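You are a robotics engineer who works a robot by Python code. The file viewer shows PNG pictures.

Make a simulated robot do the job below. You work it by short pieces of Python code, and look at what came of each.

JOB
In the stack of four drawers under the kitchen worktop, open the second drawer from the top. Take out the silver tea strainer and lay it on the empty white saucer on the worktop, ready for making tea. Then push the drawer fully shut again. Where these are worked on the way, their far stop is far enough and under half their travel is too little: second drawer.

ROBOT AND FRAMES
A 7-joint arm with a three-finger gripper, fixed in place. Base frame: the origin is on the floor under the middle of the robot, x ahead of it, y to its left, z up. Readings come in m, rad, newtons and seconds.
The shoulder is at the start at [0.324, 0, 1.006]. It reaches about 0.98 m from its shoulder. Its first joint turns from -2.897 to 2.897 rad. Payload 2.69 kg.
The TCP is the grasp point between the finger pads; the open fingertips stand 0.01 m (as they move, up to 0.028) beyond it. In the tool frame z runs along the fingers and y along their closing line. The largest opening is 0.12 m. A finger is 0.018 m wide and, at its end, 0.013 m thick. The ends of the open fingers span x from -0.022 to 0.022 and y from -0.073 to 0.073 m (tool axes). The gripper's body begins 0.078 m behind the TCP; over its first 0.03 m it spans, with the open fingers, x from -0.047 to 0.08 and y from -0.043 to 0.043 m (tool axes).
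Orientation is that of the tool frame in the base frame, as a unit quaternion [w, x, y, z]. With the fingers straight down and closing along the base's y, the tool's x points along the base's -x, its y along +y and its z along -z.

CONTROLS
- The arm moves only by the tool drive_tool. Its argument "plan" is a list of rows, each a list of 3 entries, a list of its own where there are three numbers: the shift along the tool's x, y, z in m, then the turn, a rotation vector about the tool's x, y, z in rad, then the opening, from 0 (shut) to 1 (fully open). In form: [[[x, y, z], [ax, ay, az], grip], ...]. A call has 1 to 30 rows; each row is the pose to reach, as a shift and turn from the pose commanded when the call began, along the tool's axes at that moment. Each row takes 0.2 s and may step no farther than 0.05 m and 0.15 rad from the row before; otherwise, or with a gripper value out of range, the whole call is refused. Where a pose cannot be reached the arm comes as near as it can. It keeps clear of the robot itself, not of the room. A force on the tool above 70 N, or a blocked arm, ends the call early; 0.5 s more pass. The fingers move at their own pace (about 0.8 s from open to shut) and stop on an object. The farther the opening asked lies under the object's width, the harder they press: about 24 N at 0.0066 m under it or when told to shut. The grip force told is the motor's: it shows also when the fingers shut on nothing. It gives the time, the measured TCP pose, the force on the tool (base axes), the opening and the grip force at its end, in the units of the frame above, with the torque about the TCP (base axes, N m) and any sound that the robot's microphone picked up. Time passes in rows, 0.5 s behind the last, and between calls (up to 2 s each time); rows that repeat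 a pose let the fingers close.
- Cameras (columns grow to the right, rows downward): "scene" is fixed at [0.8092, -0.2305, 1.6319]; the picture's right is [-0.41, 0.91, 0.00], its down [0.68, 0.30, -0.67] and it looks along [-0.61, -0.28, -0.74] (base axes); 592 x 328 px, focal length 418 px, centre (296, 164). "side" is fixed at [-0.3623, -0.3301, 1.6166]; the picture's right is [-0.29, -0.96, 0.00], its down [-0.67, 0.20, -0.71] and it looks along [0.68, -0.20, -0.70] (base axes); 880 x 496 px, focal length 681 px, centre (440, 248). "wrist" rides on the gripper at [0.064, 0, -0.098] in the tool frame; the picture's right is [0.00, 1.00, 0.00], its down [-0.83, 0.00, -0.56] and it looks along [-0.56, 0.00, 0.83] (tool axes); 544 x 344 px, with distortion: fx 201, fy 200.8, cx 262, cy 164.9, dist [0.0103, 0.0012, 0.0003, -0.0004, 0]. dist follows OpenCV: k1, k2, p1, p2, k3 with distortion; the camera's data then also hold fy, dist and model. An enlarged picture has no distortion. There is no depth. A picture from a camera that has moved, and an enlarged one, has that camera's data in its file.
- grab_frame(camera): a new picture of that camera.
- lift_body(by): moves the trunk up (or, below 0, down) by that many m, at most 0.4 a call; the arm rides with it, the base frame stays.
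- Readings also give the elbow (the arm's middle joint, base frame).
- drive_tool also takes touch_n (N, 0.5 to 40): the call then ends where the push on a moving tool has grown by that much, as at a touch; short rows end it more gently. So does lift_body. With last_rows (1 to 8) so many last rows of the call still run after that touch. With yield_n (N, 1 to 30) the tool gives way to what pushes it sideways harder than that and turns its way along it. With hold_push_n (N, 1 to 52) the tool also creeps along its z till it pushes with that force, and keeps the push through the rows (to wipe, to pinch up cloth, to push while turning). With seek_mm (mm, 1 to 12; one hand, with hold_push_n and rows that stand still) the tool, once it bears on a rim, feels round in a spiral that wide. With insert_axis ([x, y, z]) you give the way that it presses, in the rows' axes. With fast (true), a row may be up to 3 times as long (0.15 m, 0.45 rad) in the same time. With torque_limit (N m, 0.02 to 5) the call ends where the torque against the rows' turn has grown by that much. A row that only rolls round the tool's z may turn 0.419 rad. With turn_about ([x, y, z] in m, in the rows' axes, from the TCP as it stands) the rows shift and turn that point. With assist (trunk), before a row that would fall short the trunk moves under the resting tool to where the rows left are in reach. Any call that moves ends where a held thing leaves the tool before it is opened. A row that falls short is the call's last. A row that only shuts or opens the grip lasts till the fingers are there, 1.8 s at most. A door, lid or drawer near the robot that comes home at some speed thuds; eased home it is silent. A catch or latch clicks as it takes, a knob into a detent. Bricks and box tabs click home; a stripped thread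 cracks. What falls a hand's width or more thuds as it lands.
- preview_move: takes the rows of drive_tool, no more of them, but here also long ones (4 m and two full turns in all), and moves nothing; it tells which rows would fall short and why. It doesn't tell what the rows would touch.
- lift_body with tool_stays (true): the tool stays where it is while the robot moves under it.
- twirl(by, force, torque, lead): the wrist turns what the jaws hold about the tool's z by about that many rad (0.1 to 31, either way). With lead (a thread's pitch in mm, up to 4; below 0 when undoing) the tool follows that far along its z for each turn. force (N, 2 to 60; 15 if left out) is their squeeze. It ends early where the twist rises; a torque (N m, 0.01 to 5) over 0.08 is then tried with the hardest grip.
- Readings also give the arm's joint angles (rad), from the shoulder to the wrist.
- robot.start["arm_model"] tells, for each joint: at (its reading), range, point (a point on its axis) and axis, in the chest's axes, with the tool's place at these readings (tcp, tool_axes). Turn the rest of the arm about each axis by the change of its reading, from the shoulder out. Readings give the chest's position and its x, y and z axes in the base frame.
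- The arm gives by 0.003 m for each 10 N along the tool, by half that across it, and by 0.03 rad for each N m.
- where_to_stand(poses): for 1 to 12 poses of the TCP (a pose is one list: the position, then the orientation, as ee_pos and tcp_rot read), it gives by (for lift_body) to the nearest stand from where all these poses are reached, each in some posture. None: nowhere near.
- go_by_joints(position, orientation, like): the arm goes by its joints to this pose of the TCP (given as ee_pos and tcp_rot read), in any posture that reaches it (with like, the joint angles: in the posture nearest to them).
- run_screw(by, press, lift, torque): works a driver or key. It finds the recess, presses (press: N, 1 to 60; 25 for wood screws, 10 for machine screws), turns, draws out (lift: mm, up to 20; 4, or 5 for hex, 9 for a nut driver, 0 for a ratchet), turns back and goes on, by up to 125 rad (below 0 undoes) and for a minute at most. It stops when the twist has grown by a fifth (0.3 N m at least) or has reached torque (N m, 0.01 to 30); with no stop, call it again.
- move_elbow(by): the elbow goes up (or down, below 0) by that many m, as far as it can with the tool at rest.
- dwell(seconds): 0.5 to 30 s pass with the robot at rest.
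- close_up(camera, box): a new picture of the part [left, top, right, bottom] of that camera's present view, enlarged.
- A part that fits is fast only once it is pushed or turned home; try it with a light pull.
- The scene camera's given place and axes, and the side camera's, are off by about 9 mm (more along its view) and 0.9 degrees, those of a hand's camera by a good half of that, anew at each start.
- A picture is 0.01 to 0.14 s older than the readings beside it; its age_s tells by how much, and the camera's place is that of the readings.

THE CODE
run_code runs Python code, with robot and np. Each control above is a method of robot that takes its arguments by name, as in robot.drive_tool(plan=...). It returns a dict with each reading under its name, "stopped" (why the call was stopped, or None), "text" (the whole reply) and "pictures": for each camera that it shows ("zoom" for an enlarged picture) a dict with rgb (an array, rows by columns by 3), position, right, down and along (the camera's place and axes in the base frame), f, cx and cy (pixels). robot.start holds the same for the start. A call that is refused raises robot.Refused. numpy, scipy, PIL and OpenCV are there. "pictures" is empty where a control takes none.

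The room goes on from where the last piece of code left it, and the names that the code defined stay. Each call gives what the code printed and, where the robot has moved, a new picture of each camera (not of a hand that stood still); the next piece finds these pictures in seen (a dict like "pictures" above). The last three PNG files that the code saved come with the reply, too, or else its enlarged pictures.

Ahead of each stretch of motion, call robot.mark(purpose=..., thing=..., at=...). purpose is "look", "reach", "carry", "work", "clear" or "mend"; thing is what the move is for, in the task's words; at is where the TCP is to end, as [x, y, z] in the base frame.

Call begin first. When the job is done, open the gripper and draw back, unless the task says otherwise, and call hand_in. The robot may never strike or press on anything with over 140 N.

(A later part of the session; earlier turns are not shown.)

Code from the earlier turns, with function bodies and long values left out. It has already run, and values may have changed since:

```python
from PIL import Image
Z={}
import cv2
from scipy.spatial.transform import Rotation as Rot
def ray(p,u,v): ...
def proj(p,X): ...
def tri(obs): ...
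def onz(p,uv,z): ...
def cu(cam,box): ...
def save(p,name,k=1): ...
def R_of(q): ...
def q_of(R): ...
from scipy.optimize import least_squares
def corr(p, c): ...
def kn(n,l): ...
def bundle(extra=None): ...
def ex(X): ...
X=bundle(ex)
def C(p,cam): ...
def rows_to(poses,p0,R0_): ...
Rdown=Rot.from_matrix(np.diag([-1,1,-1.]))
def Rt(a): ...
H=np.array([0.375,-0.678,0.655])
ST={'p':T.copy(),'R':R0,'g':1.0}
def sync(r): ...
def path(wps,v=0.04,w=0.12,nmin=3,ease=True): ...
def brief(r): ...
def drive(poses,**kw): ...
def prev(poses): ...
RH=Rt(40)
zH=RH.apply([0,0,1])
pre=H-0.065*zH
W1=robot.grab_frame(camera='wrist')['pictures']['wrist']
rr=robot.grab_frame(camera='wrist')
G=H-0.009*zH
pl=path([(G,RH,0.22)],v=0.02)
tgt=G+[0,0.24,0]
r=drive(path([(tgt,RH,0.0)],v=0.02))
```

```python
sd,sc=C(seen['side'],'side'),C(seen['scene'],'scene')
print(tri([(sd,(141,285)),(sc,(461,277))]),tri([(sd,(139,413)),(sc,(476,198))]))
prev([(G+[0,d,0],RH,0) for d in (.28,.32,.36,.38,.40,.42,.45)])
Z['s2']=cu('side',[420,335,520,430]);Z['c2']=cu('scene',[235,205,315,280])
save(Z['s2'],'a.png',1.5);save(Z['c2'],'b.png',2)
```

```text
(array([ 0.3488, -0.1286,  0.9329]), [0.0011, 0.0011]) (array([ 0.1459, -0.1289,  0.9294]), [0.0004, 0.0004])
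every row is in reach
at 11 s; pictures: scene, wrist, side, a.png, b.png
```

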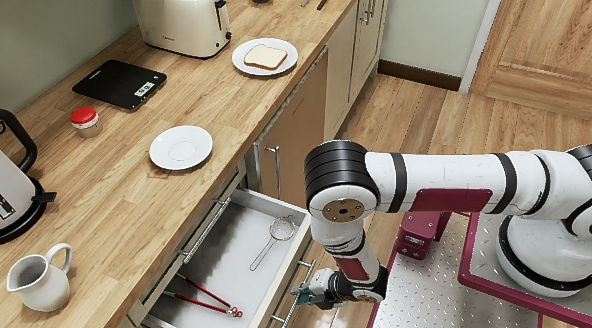

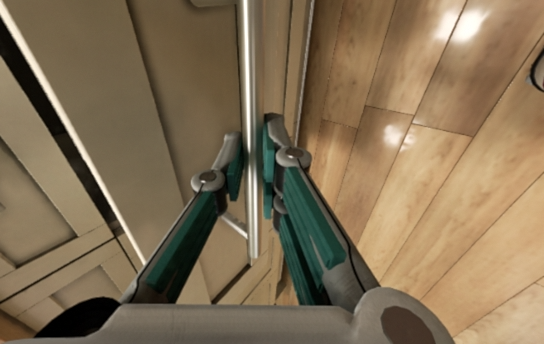

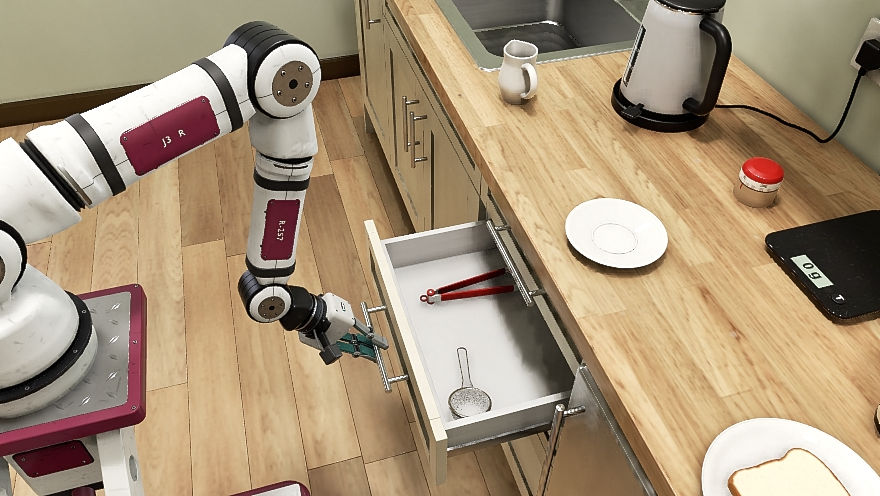

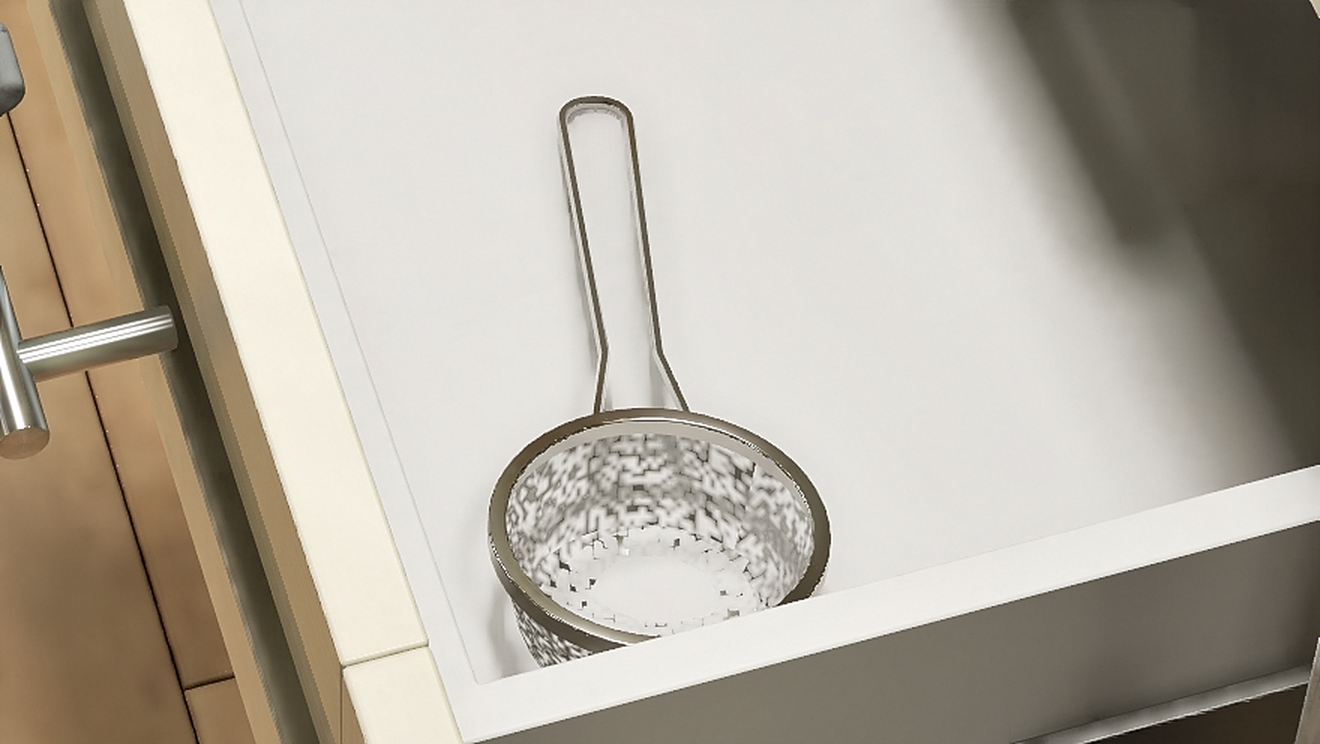

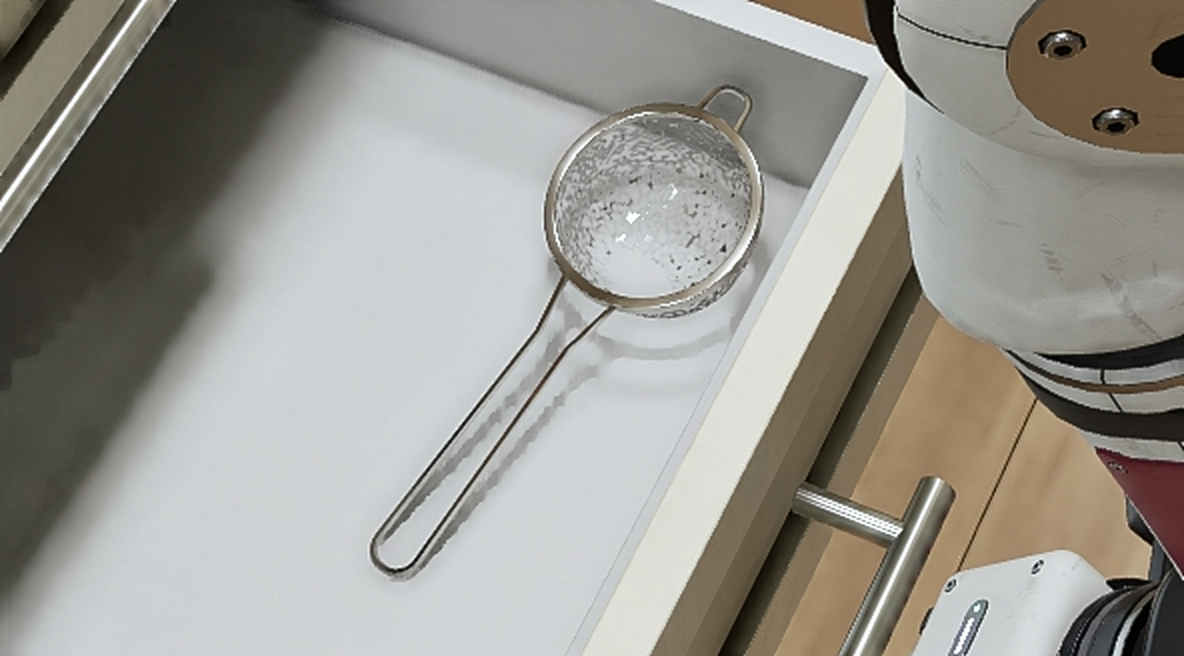

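```python
tgt=G+[0,0.32,0]
robot.mark(purpose='work',thing='second drawer',at=list(map(float,tgt)))
r=drive(path([(tgt,RH,0.0)],v=0.01,ease=False),touch_n=12)
Z['s3']=cu('side',[365,345,470,445]);Z['c3']=cu('scene',[260,205,345,290])
save(Z['s3'],'a.png',1.5);save(Z['c3'],'b.png',2)
```

```text
clock: 14.9
ee_pos: [0.375, -0.3542, 0.6594]
tcp_rot: [-0.001, 0.0, 0.939, -0.345]
contact_force: [-1.5, -4.3, 3.8]
wrist_torque: [-0.02, -0.01, 0.04]
width: 0.0111
grasp_force: 23.9
joint angles: [1.038, 1.428, 0.012, 2.295, 0.37, -1.239, -1.281]
elbow: [0.4552, -0.3403, 1.1513]
joints allow a turn about the tool's z of: [5.76, -3.491]
trunk travel left (down, up): [-0.432, 0.154]
chest position: [0.2529, -0.0008, 1.1344]
chest axes: [[1.0, 0.0, -0.0006], [0.0, 1.0, 0.0007], [0.0006, -0.0007, 1.0]]
at 15 s; pictures: scene, wrist, side, a.png, b.png
```

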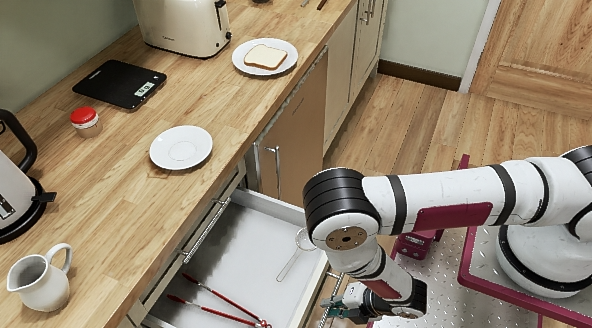

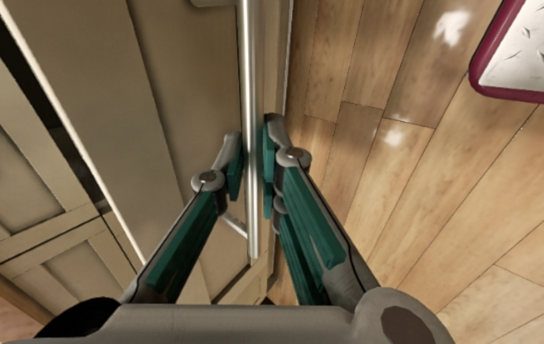

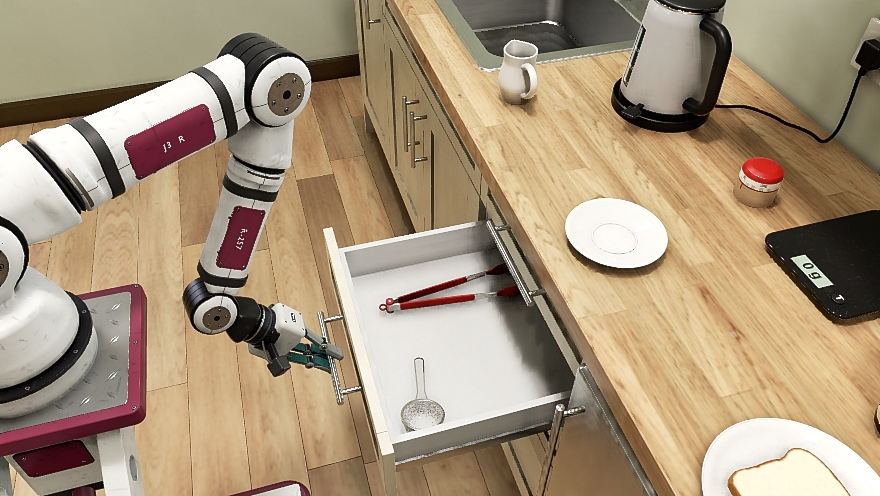

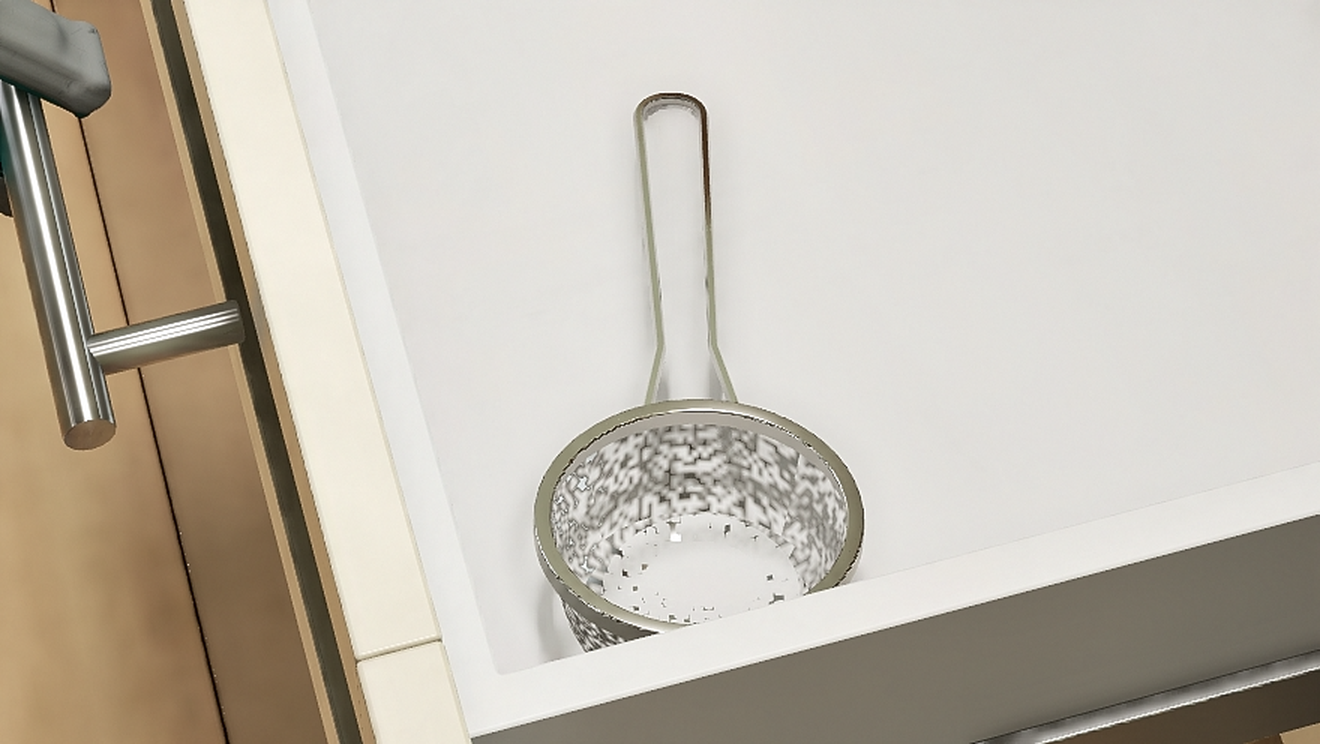

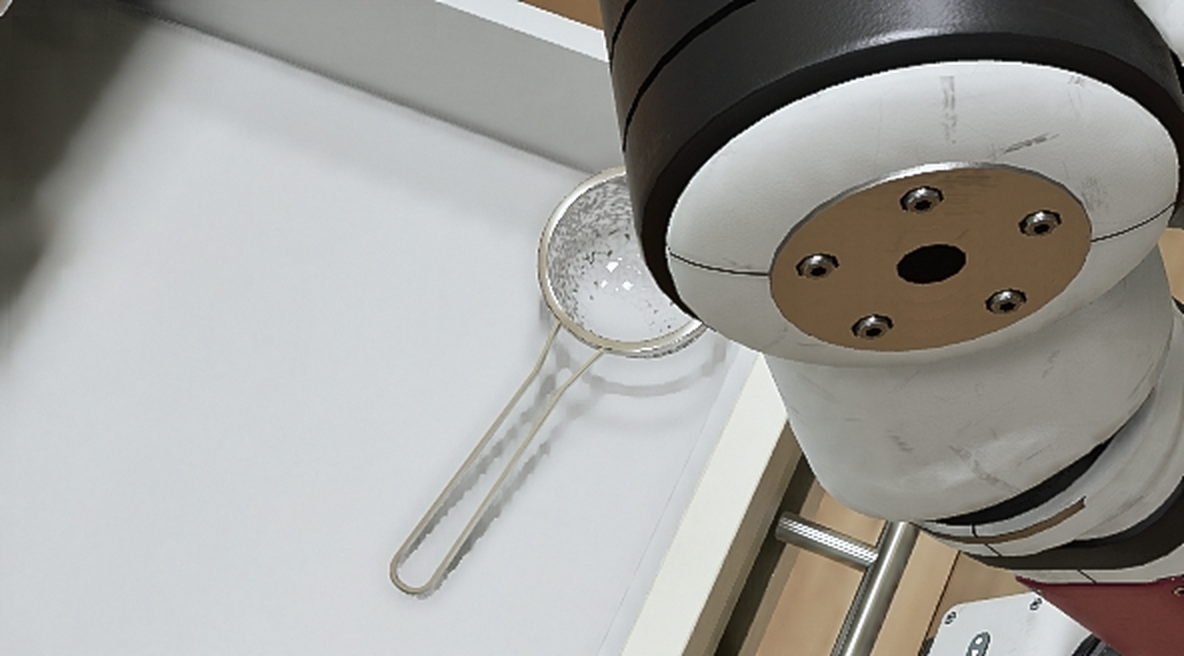

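```python
s2,c2,s3,c3=C(Z['s2'],'side'),C(Z['c2'],'scene'),C(Z['s3'],'side'),C(Z['c3'],'scene')
def t2(a,b,pa=s2,pb=c2): return tri([(pa,np.array(a)/1.5),(pb,np.array(b)/2)])
print('end',t2((594,99),(389,573)),t2((671,96),(409,591),s3,c3))
print('kink+',t2((604,350),(565,351)),t2((661,343),(562,391),s3,c3))
print('kink-',t2((659,348),(537,329)),t2((713,341),(536,371),s3,c3))
print('corner',t2((476,684),(868,77)))
print('h2-',t2((24,443),(938,484)))
def fitcircle(obs,c0,r0,flat=False):
    def f(x):
        n=np.array([0,0,1.]) if flat else np.array([x[4],x[5],1]);n/=np.linalg.norm(n);out=[]
        for p,uv in obs:
            o,d=ray(p,*uv);Y=o+d*((x[:3]-o)@n)/(d@n);out.append(np.linalg.norm(Y-x[:3])-x[3])
        return out
    so=least_squares(f,list(c0)+[r0]+([] if flat else [0,0]));return so.x,np.abs(so.fun).max()
ob=[(s2,np.array(u)/1.5) for u in [(489,528),(830,540),(650,408),(540,440),(770,447),(520,600),(812,595)]]+[(c2,np.array(u)/2) for u in [(545,215),(764,195),(668,102),(640,311),(580,137),(740,133),(570,283),(730,272)]]
print('rim',fitcircle(ob,(0.24,-.54,.64),.033))
print('floor edge',[ (lambda o,d:o+d*(t2((476,684),(868,77))[0][0]-o[0])/d[0])(*ray(c2,*(np.array(u)/2))) for u in [(805,187),(500,75)]])
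Z['ss']=cu('side',[555,188,680,280]);Z['cs']=cu('scene',[140,118,222,178])
save(Z['ss'],'a.png',1.5);save(Z['cs'],'b.png',2)
```

```text
end (array([ 0.352 , -0.5914,  0.6189]), [0.0016, 0.0016]) (array([ 0.3516, -0.5112,  0.6191]), [0.0018, 0.0018])
kink+ (array([ 0.2715, -0.5684,  0.6412]), [0.0002, 0.0002]) (array([ 0.2714, -0.4884,  0.6406]), [0.0005, 0.0005])
kink- (array([ 0.2682, -0.5799,  0.6418]), [0.0001, 0.0001]) (array([ 0.2682, -0.4998,  0.6413]), [0.0004, 0.0004])
corner (array([ 0.1708, -0.5082,  0.6934]), [0.0001, 0.0001])
h2- (array([ 0.2747, -0.4405,  0.6548]), [0.0002, 0.0002])
rim (array([ 0.218 , -0.5627,  0.6535,  0.036 ,  0.2249, -0.0926]), np.float64(0.0007492586623121869))
floor edge [array([ 0.1708, -0.5305,  0.6195]), array([ 0.1708, -0.6446,  0.6191])]
at 15 s; pictures: a.png, b.png
```

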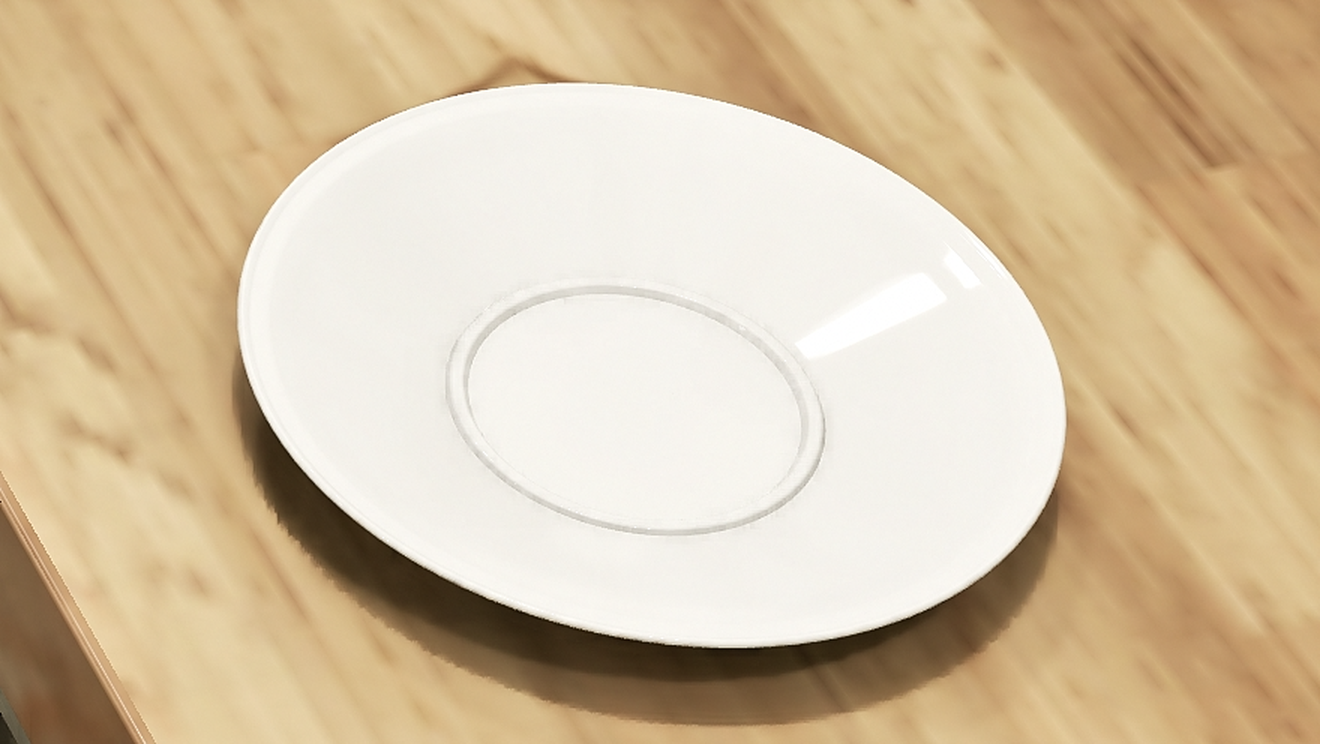

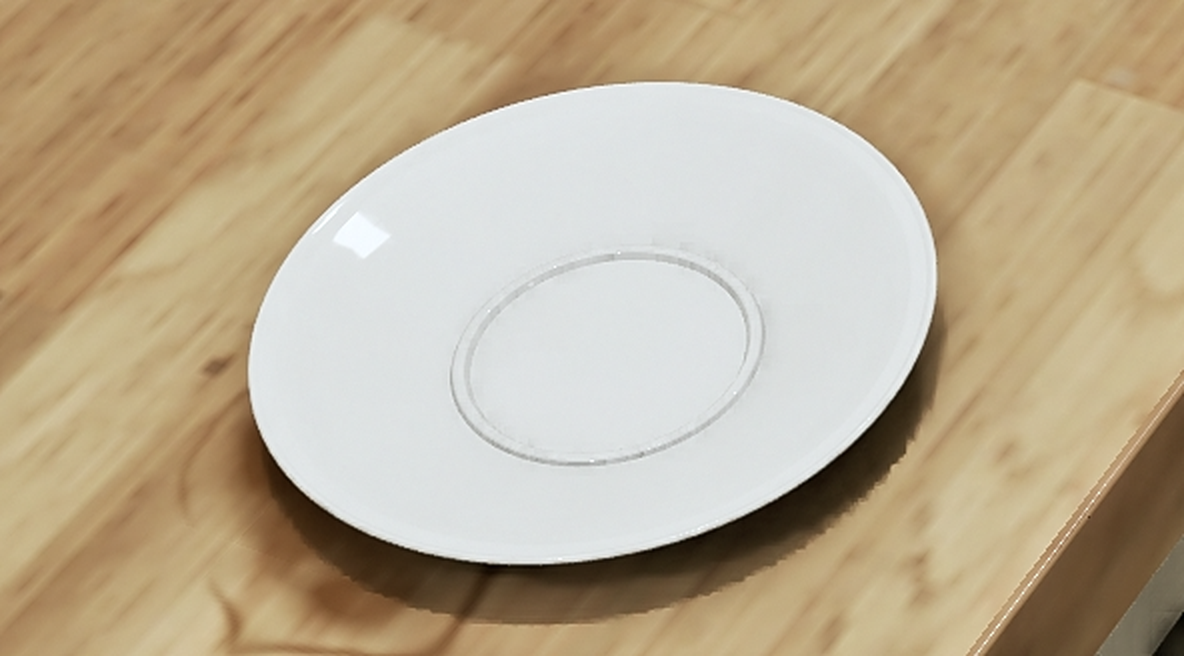

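```python
ss,cs=C(Z['ss'],'side'),C(Z['cs'],'scene')
ob=[(ss,np.array(u)/1.5) for u in [(238,315),(575,83),(1067,415),(735,648),(400,557),(900,176),(330,151),(980,569)]]+[(cs,np.array(u)/2) for u in [(248,375),(665,82),(937,265),(530,564),(400,152),(850,438)]]
print('saucer rim',fitcircle(ob,(0.267,-.797,.925),.07,True))
ob=[(ss,np.array(u)/1.5) for u in [(446,385),(826,428),(600,279),(675,535)]]+[(cs,np.array(u)/2) for u in [(451,378),(764,330),(640,246),(575,466)]]
print('well',fitcircle(ob,(0.267,-.797,.915),.03,True))
# drawer front top inner edge
for uv in [(428,646),(210,0)]:
    o,d=ray(s2,*(np.array(uv)/1.5));print('front',o+d*(0.725-o[2])/d[2])
E=np.array([0.3518,-0.5113,0.6205]);K=np.array([0.2698,-0.4941,0.641]);B=np.array([0.218,-0.4827,0.6535])
u=(E-B)/np.linalg.norm(E-B);print(u,np.linalg.norm(E-B),np.degrees(np.arcsin(u[2])),np.degrees(np.arctan2(u[1],u[0])))
```

```text
saucer rim (array([ 0.269 , -0.7957,  0.9301,  0.0745]), np.float64(0.001478909143720536))
well (array([ 0.269 , -0.7959,  0.9164,  0.0343]), np.float64(0.0004299117900437993))
front [ 0.163  -0.4958  0.725 ]
front [ 0.3239 -0.4959  0.725 ]
[ 0.9506 -0.2032 -0.2345] 0.140745870276893 -13.560096639472372 -12.065509616809694
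at 15 s; pictures: none, as the robot has not moved
```

```python
def Rs(yaw,pitch): # handle direction yaw, handle-down pitch
    return Rot.from_euler('z',yaw,degrees=True)*Rot.from_euler('y',pitch,degrees=True)*Rdown
RG=Rs(-12,13.6);zG=RG.apply([0,0,1]);print(RG.as_matrix())
Wp=B+0.072*u
GS=Wp-(0.028-0.009)*zG
preS=GS-0.07*zG
print(Wp,GS,preS,[GS+RG.apply([x,0,.028]) for x in(-.022,.022)])
SC=np.array([0.269,-0.7958,0.915])
Bt=RG.inv().apply(B-GS)
def place(yaw,pitch=12.5):
    R=Rs(yaw,pitch);h=np.array([np.cos(np.radians(yaw)),np.sin(np.radians(yaw)),0])
    return SC-0.010*h+[0,0,0.0345]-R.apply(Bt),R
p0=ST['p'].copy()
out=[(p0+[0,0.017,0.024],Rt(31),0.25),((0.368,-0.333,0.765),Rt(16),0.27),((0.34,-0.42,0.80),Rs(-7,8),0.33),(preS+[0.006,0.008,0.035],RG,0.35),(preS,RG,0.35)]
g_=ST['g'];ST['g']=0.25;pl_out=path(out,v=0.035);ST['g']=g_
for p,R,g in pl_out: print(p,p+R.apply([0,-(g*.06+.013),.027]),p+R.apply([0,0,-.235]))
for yaw in (40,50,60):
    pp,RP=place(yaw);print(yaw,pp)
    prev(pl_out+[(GS,RG,.3),(GS+[0,0,.35],RG,0),(pp+[0,0,.06],RP,0),(pp,RP,0)])
```

```text
[[-0.9507  0.2079 -0.23  ]
 [ 0.2021  0.9781  0.0489]
 [ 0.2351  0.     -0.972 ]]
[ 0.2864 -0.4973  0.6366] [ 0.2908 -0.4983  0.6551] [ 0.3069 -0.5017  0.7231] [array([ 0.3053, -0.5013,  0.6227]), array([ 0.2635, -0.4924,  0.633 ])]
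[ 0.375 -0.346  0.667] [ 0.375  -0.3846  0.6626] [ 0.375  -0.2028  0.8533]
[ 0.375  -0.3364  0.6805] [ 0.375  -0.3745  0.6729] [ 0.375  -0.2097  0.8785]
[ 0.3742 -0.3341  0.7072] [ 0.3742 -0.3716  0.6958] [ 0.3742 -0.2287  0.9172]
[ 0.3712 -0.3332  0.7437] [ 0.3712 -0.3697  0.7286] [ 0.3712 -0.25    0.9634]
[ 0.3671 -0.3336  0.7682] [ 0.3666 -0.369   0.7498] [ 0.3693 -0.2729  0.9952]
[ 0.3598 -0.3531  0.7838] [ 0.357  -0.3877  0.7625] [ 0.373  -0.3133  1.015 ]
[ 0.3499 -0.3875  0.7955] [ 0.3447 -0.421   0.7714] [ 0.3732 -0.3694  1.0286]
[ 0.3399 -0.4202  0.8   ] [ 0.3322 -0.4523  0.7733] [ 0.3725 -0.4242  1.0327]
[ 0.3298 -0.45    0.7927] [ 0.3202 -0.4821  0.7661] [ 0.3701 -0.4565  1.0242]
[ 0.3197 -0.4787  0.7755] [ 0.308  -0.5108  0.7491] [ 0.3675 -0.4878  1.0054]
[ 0.3119 -0.4953  0.7544] [ 0.2986 -0.5272  0.7282] [ 0.3659 -0.5068  0.9828]
[ 0.3082 -0.5007  0.7334] [ 0.2949 -0.5327  0.7072] [ 0.3622 -0.5122  0.9618]
[ 0.3069 -0.5017  0.7231] [ 0.2936 -0.5336  0.6969] [ 0.361  -0.5132  0.9515]
40 [ 0.3184 -0.7545  0.9525]
every row is in reach
50 [ 0.3105 -0.7465  0.9525]
every row is in reach
60 [ 0.3013 -0.7401  0.9525]
every row is in reach
at 15 s; pictures: scene, wrist, side
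```

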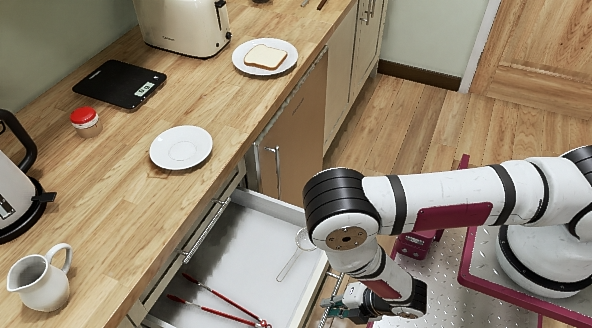

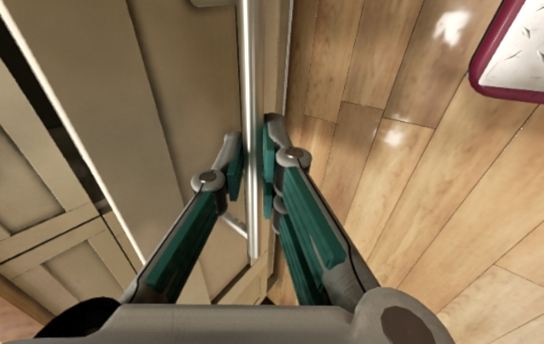

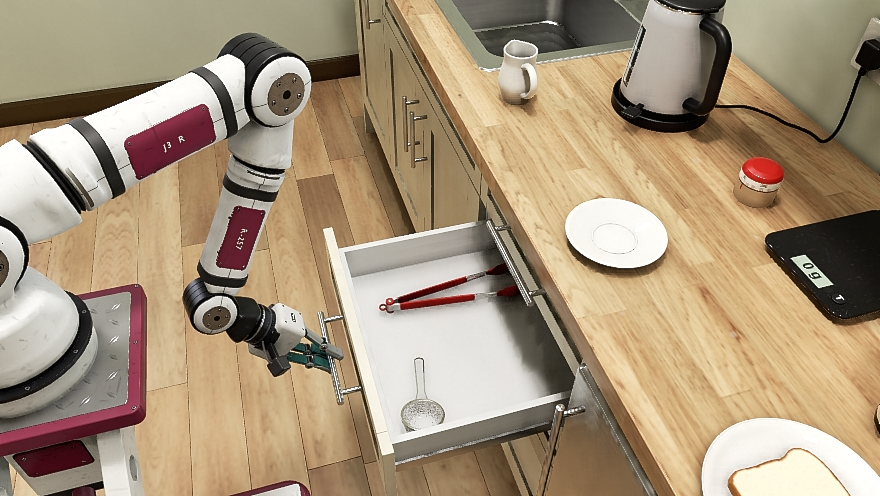

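```python
robot.mark(purpose='reach',thing='silver tea strainer',at=list(map(float,preS)))
r=drive([(p0,RH,0.25)]+pl_out)
W2=robot.grab_frame(camera='wrist')['pictures']['wrist'];w2=C(W2,'wrist')
Z['w2']=cu('wrist',[170,20,350,230]);Z['s4']=cu('side',[350,290,490,445])
def overlay(p,cam,ptsl,name,k):
    im=cv2.resize(p['rgb'],None,fx=k,fy=k,interpolation=cv2.INTER_CUBIC);pc=C(p,cam)
    for Y in ptsl:
        uv=proj(pc,Y)*k;cv2.drawMarker(im,(int(uv[0]),int(uv[1])),(255,0,0),cv2.MARKER_CROSS,9,1)
    Image.fromarray(im).save(name)
kp=[E,B,Wp,[0.2714,-0.4884,0.6406],[0.2682,-0.4998,0.6413]]
overlay(Z['w2'],'wrist',kp,'a.png',2.5);overlay(Z['s4'],'side',kp,'b.png',1.5)
```

```text
clock: 19.2
ee_pos: [0.307, -0.4999, 0.7219]
tcp_rot: [-0.116, 0.105, 0.988, 0.013]
contact_force: [0.0, -0.1, -0.1]
wrist_torque: [0.0, -0.02, 0.04]
width: 0.0425
grasp_force: 0.1
joint angles: [1.107, 1.169, -0.353, 1.676, 0.274, 0.454, -1.312]
elbow: [0.4087, -0.3421, 1.2541]
joints allow a turn about the tool's z of: [4.887, -2.793]
trunk travel left (down, up): [-0.432, 0.154]
chest position: [0.2556, -0.0013, 1.1323]
chest axes: [[1.0, 0.0, -0.0006], [0.0, 1.0, 0.001], [0.0006, -0.001, 1.0]]
at 19 s; pictures: scene, wrist, side, a.png, b.png
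```

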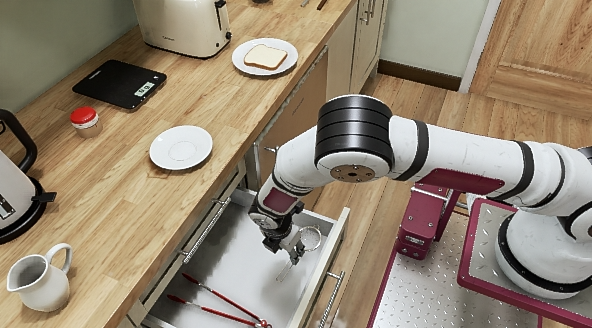

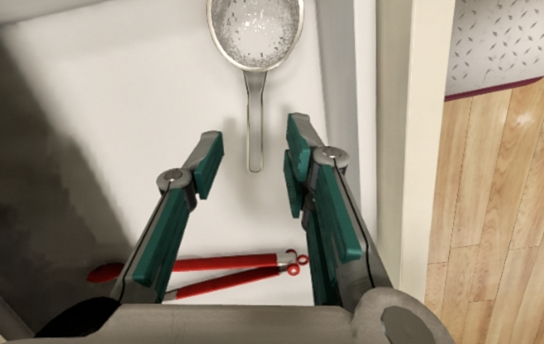

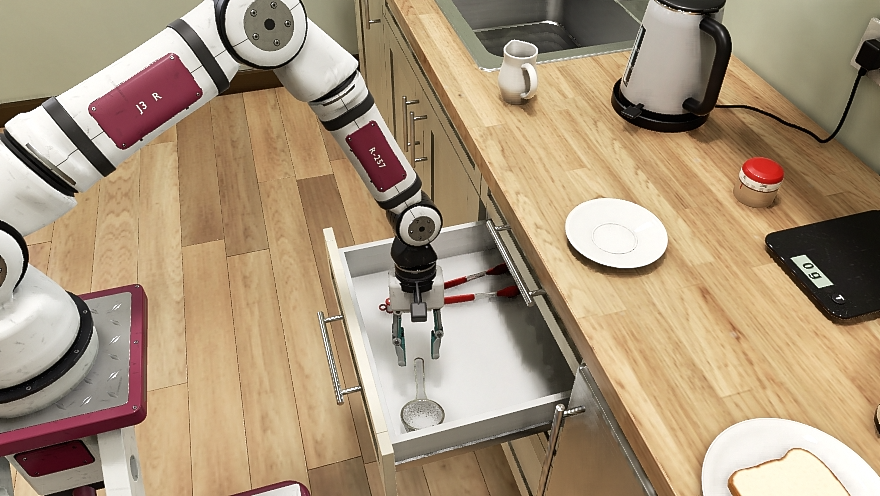

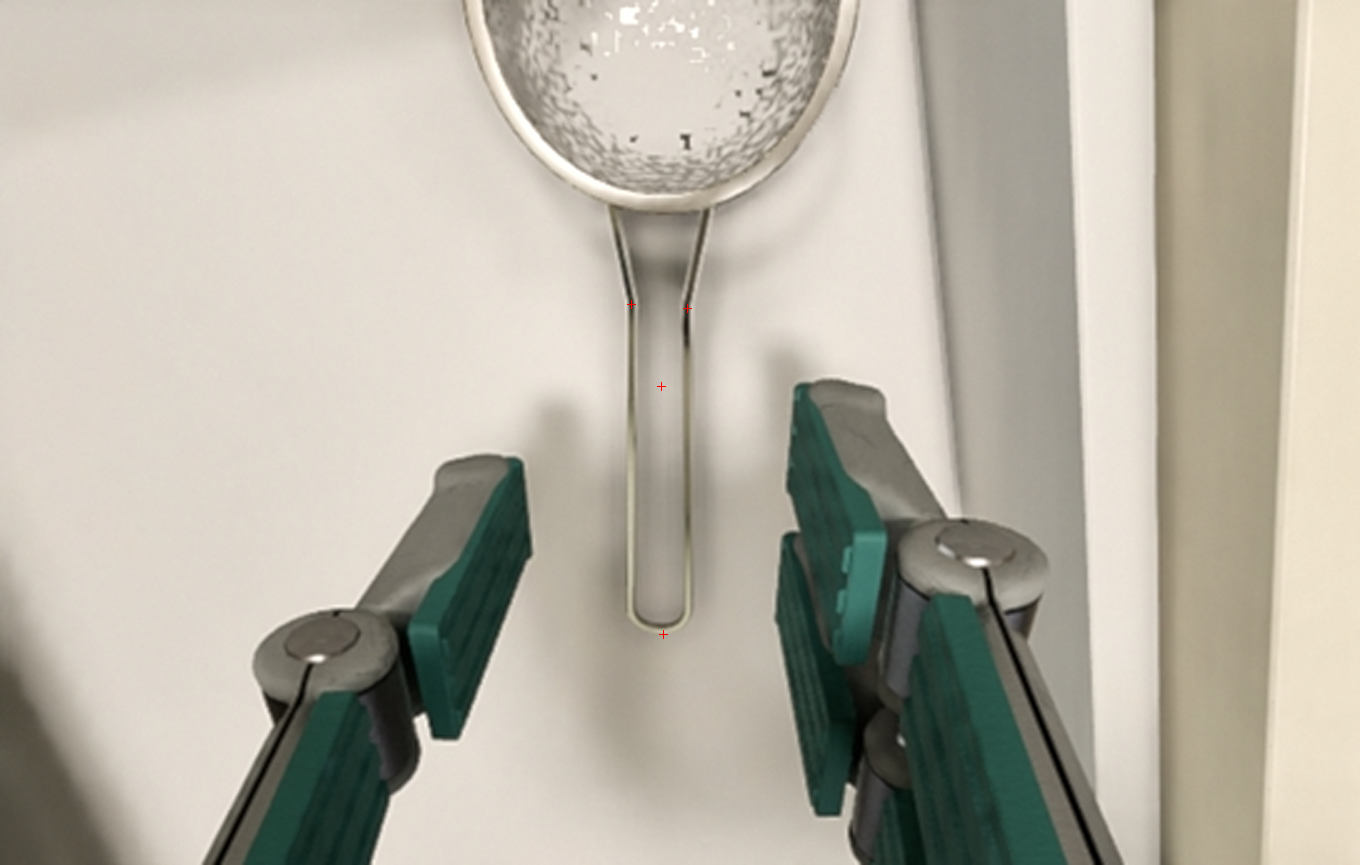

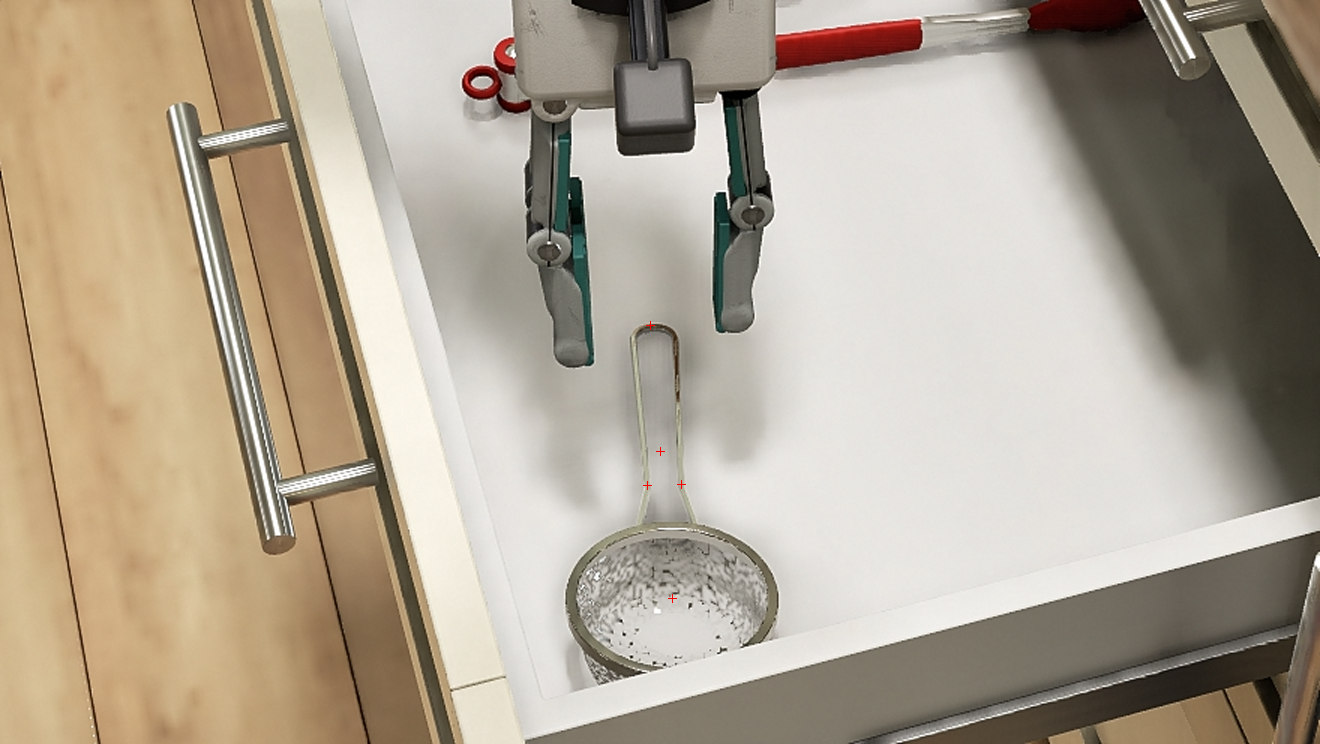

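```python
sync(r)
robot.mark(purpose='reach',thing='silver tea strainer',at=list(map(float,GS)))
r=drive(path([(GS,RG,0.24)],v=0.02)+[(GS,RG,0.0)])
Z['w3']=cu('wrist',[150,0,370,230]);Z['s5']=cu('side',[370,330,480,445])
overlay(Z['w3'],'wrist',kp,'a.png',2.5);overlay(Z['s5'],'side',kp,'b.png',1.5)
```

```text
clock: 21.3
ee_pos: [0.2904, -0.501, 0.6547]
tcp_rot: [-0.119, 0.104, 0.987, 0.012]
contact_force: [-0.4, 0.0, 1.1]
wrist_torque: [0.04, -0.02, 0.03]
width: 0.0181
grasp_force: 24.0
joint angles: [1.141, 1.325, -0.34, 1.581, 0.328, 0.391, -1.349]
elbow: [0.404, -0.3601, 1.1953]
joints allow a turn about the tool's z of: [4.887, -2.793]
trunk travel left (down, up): [-0.432, 0.154]
chest position: [0.254, -0.0014, 1.1346]
chest axes: [[1.0, 0.0, -0.0006], [0.0, 1.0, 0.001], [0.0006, -0.001, 1.0]]
at 21 s; pictures: scene, wrist, side, a.png, b.png
```

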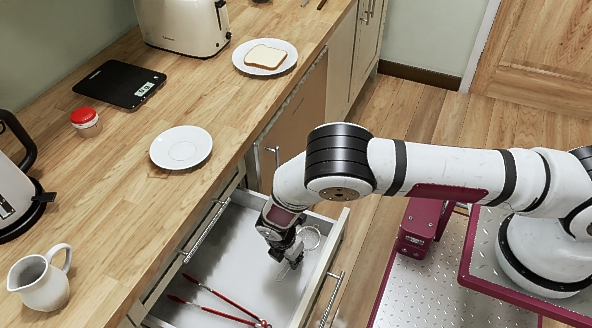

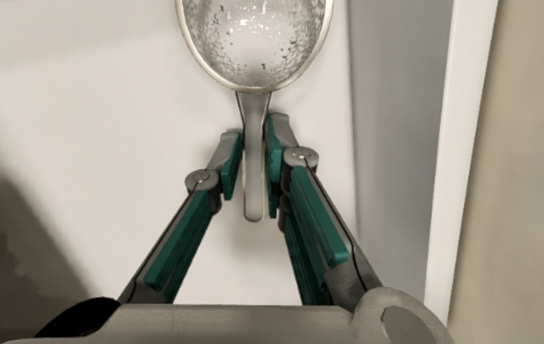

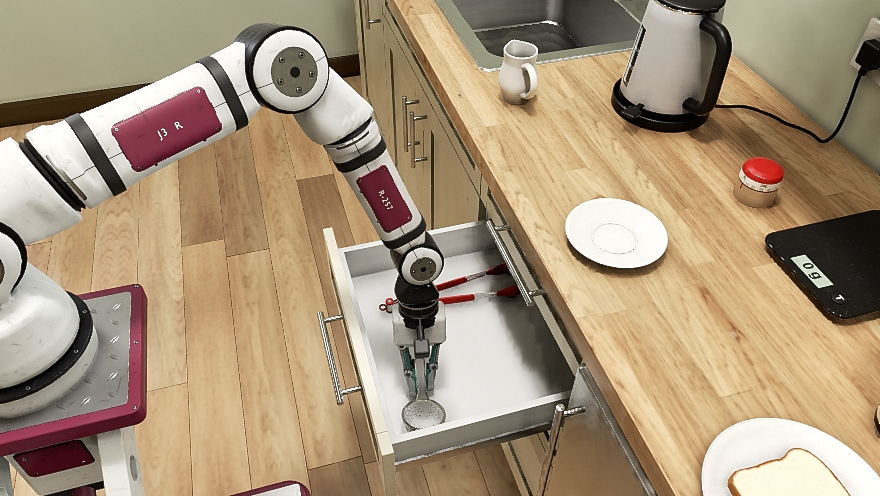

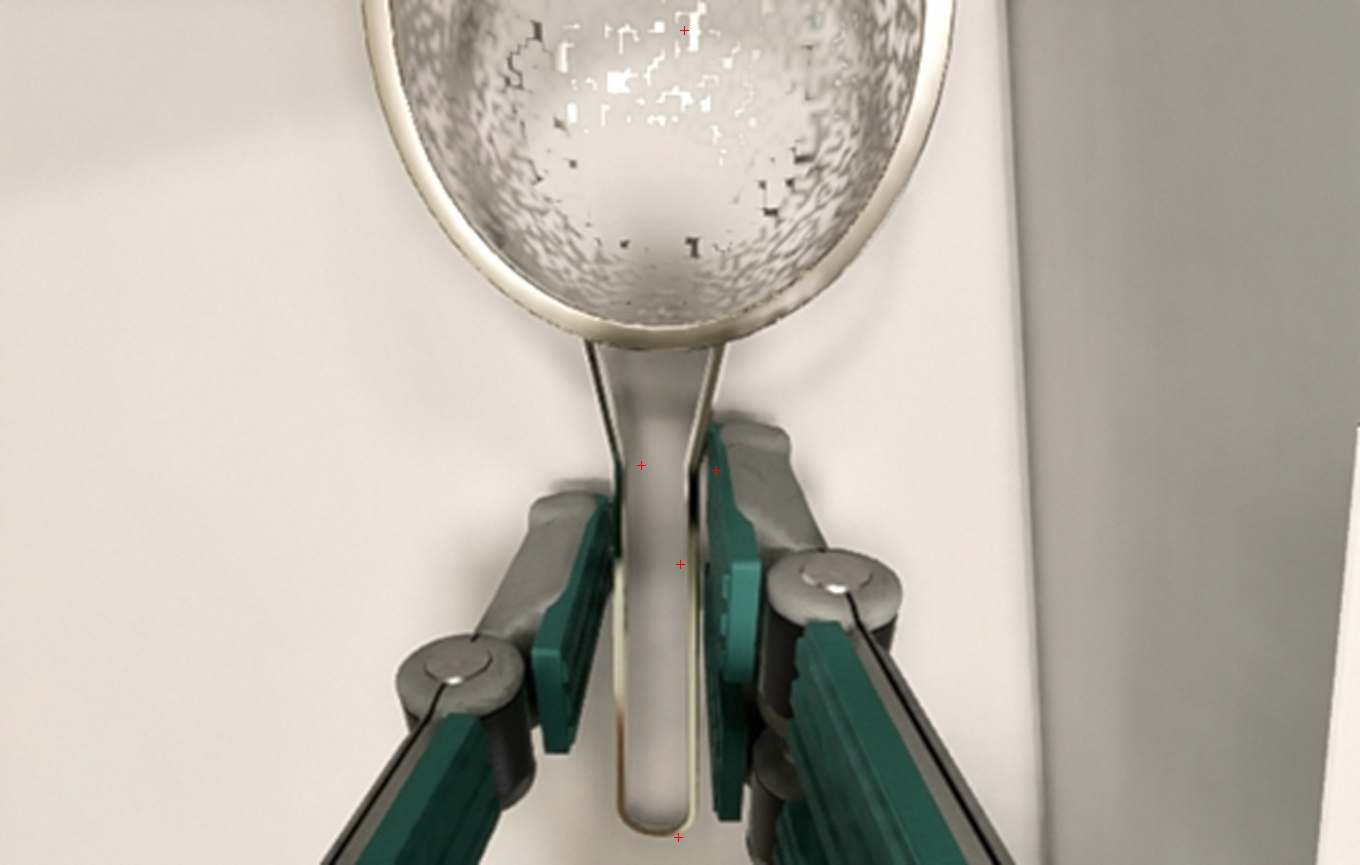

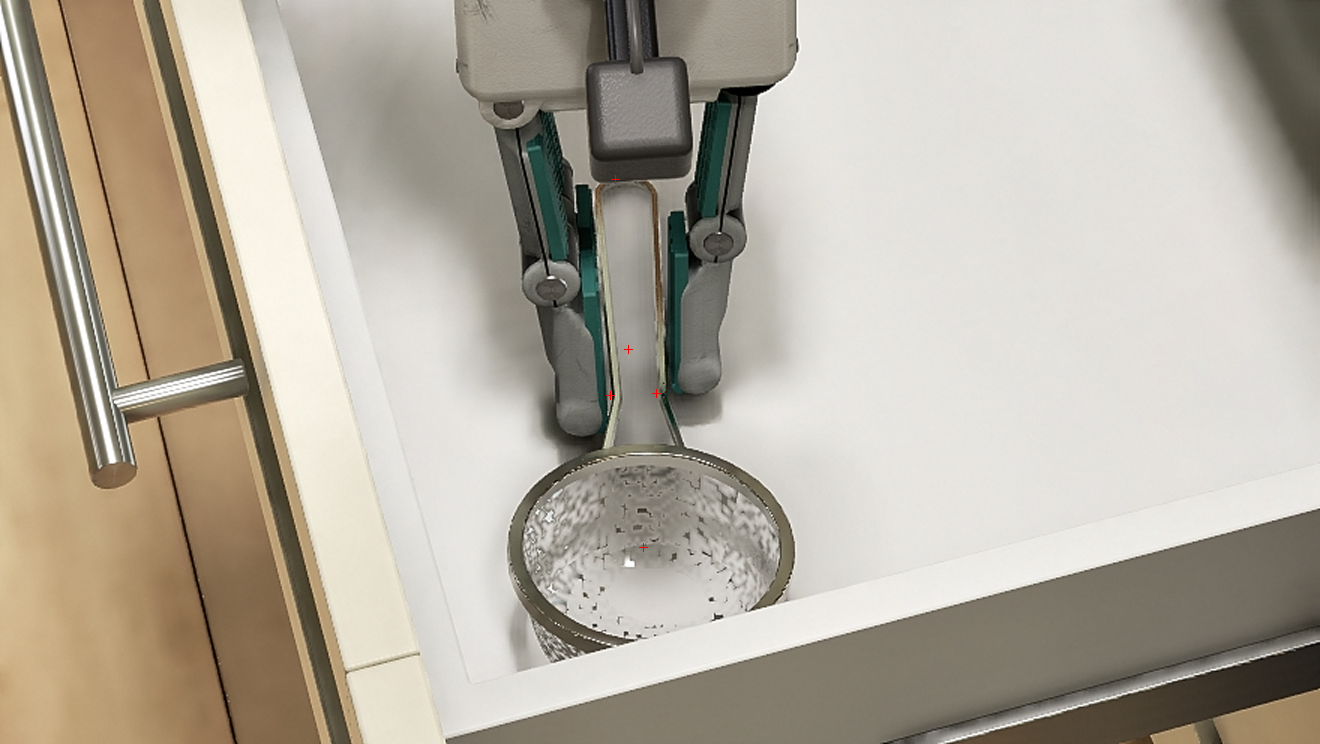

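```python
pp,RP=place(45)
above=pp+[0,0,0.025]
robot.mark(purpose='carry',thing='silver tea strainer',at=list(map(float,above)))
pl=path([(GS-0.09*zG,RG,0),((0.32,-0.555,0.95),Rs(14,13.6),0),((0.318,-0.665,1.015),Rs(37,13),0),(above,RP,0)],v=0.033)
pl=[(GS-0.005*zG,RG,0)]+pl
print(len(pl))
r=drive(pl)
Z['w4']=cu('wrist',[150,0,370,230]);Z['s6']=cu('side',[535,160,690,280]);Z['c4']=cu('scene',[125,100,235,190])
pm,Rm=np.array(r['ee_pos']),R_of(r['tcp_rot'])
kt=[RG.inv().apply(np.array(k)-GS) for k in kp]
kn_=[pm+Rm.apply(k) for k in kt]+[SC]
overlay(Z['w4'],'wrist',kn_,'a.png',2);overlay(Z['s6'],'side',kn_,'b.png',1.5);overlay(Z['c4'],'scene',kn_,'c.png',2)
print(above)
```

```text
19
clock: 25.6
ee_pos: [0.3172, -0.7499, 0.9767]
tcp_rot: [-0.103, -0.38, 0.918, -0.042]
contact_force: [0.2, -0.6, 0.5]
wrist_torque: [0.04, -0.01, 0.0]
width: 0.0181
grasp_force: 23.8
joint angles: [1.368, 1.148, -0.195, 0.693, 0.0, 1.168, -2.222]
elbow: [0.3212, -0.3661, 1.2603]
joints allow a turn about the tool's z of: [5.411, -0.873]
trunk travel left (down, up): [-0.432, 0.154]
chest position: [0.2537, -0.0024, 1.1342]
chest axes: [[1.0, 0.0, -0.0005], [0.0, 1.0, 0.0013], [0.0005, -0.0013, 1.0]]
[ 0.3146 -0.7503  0.9775]
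at 26 s; pictures: scene, wrist, side, a.png, b.png, c.png
```

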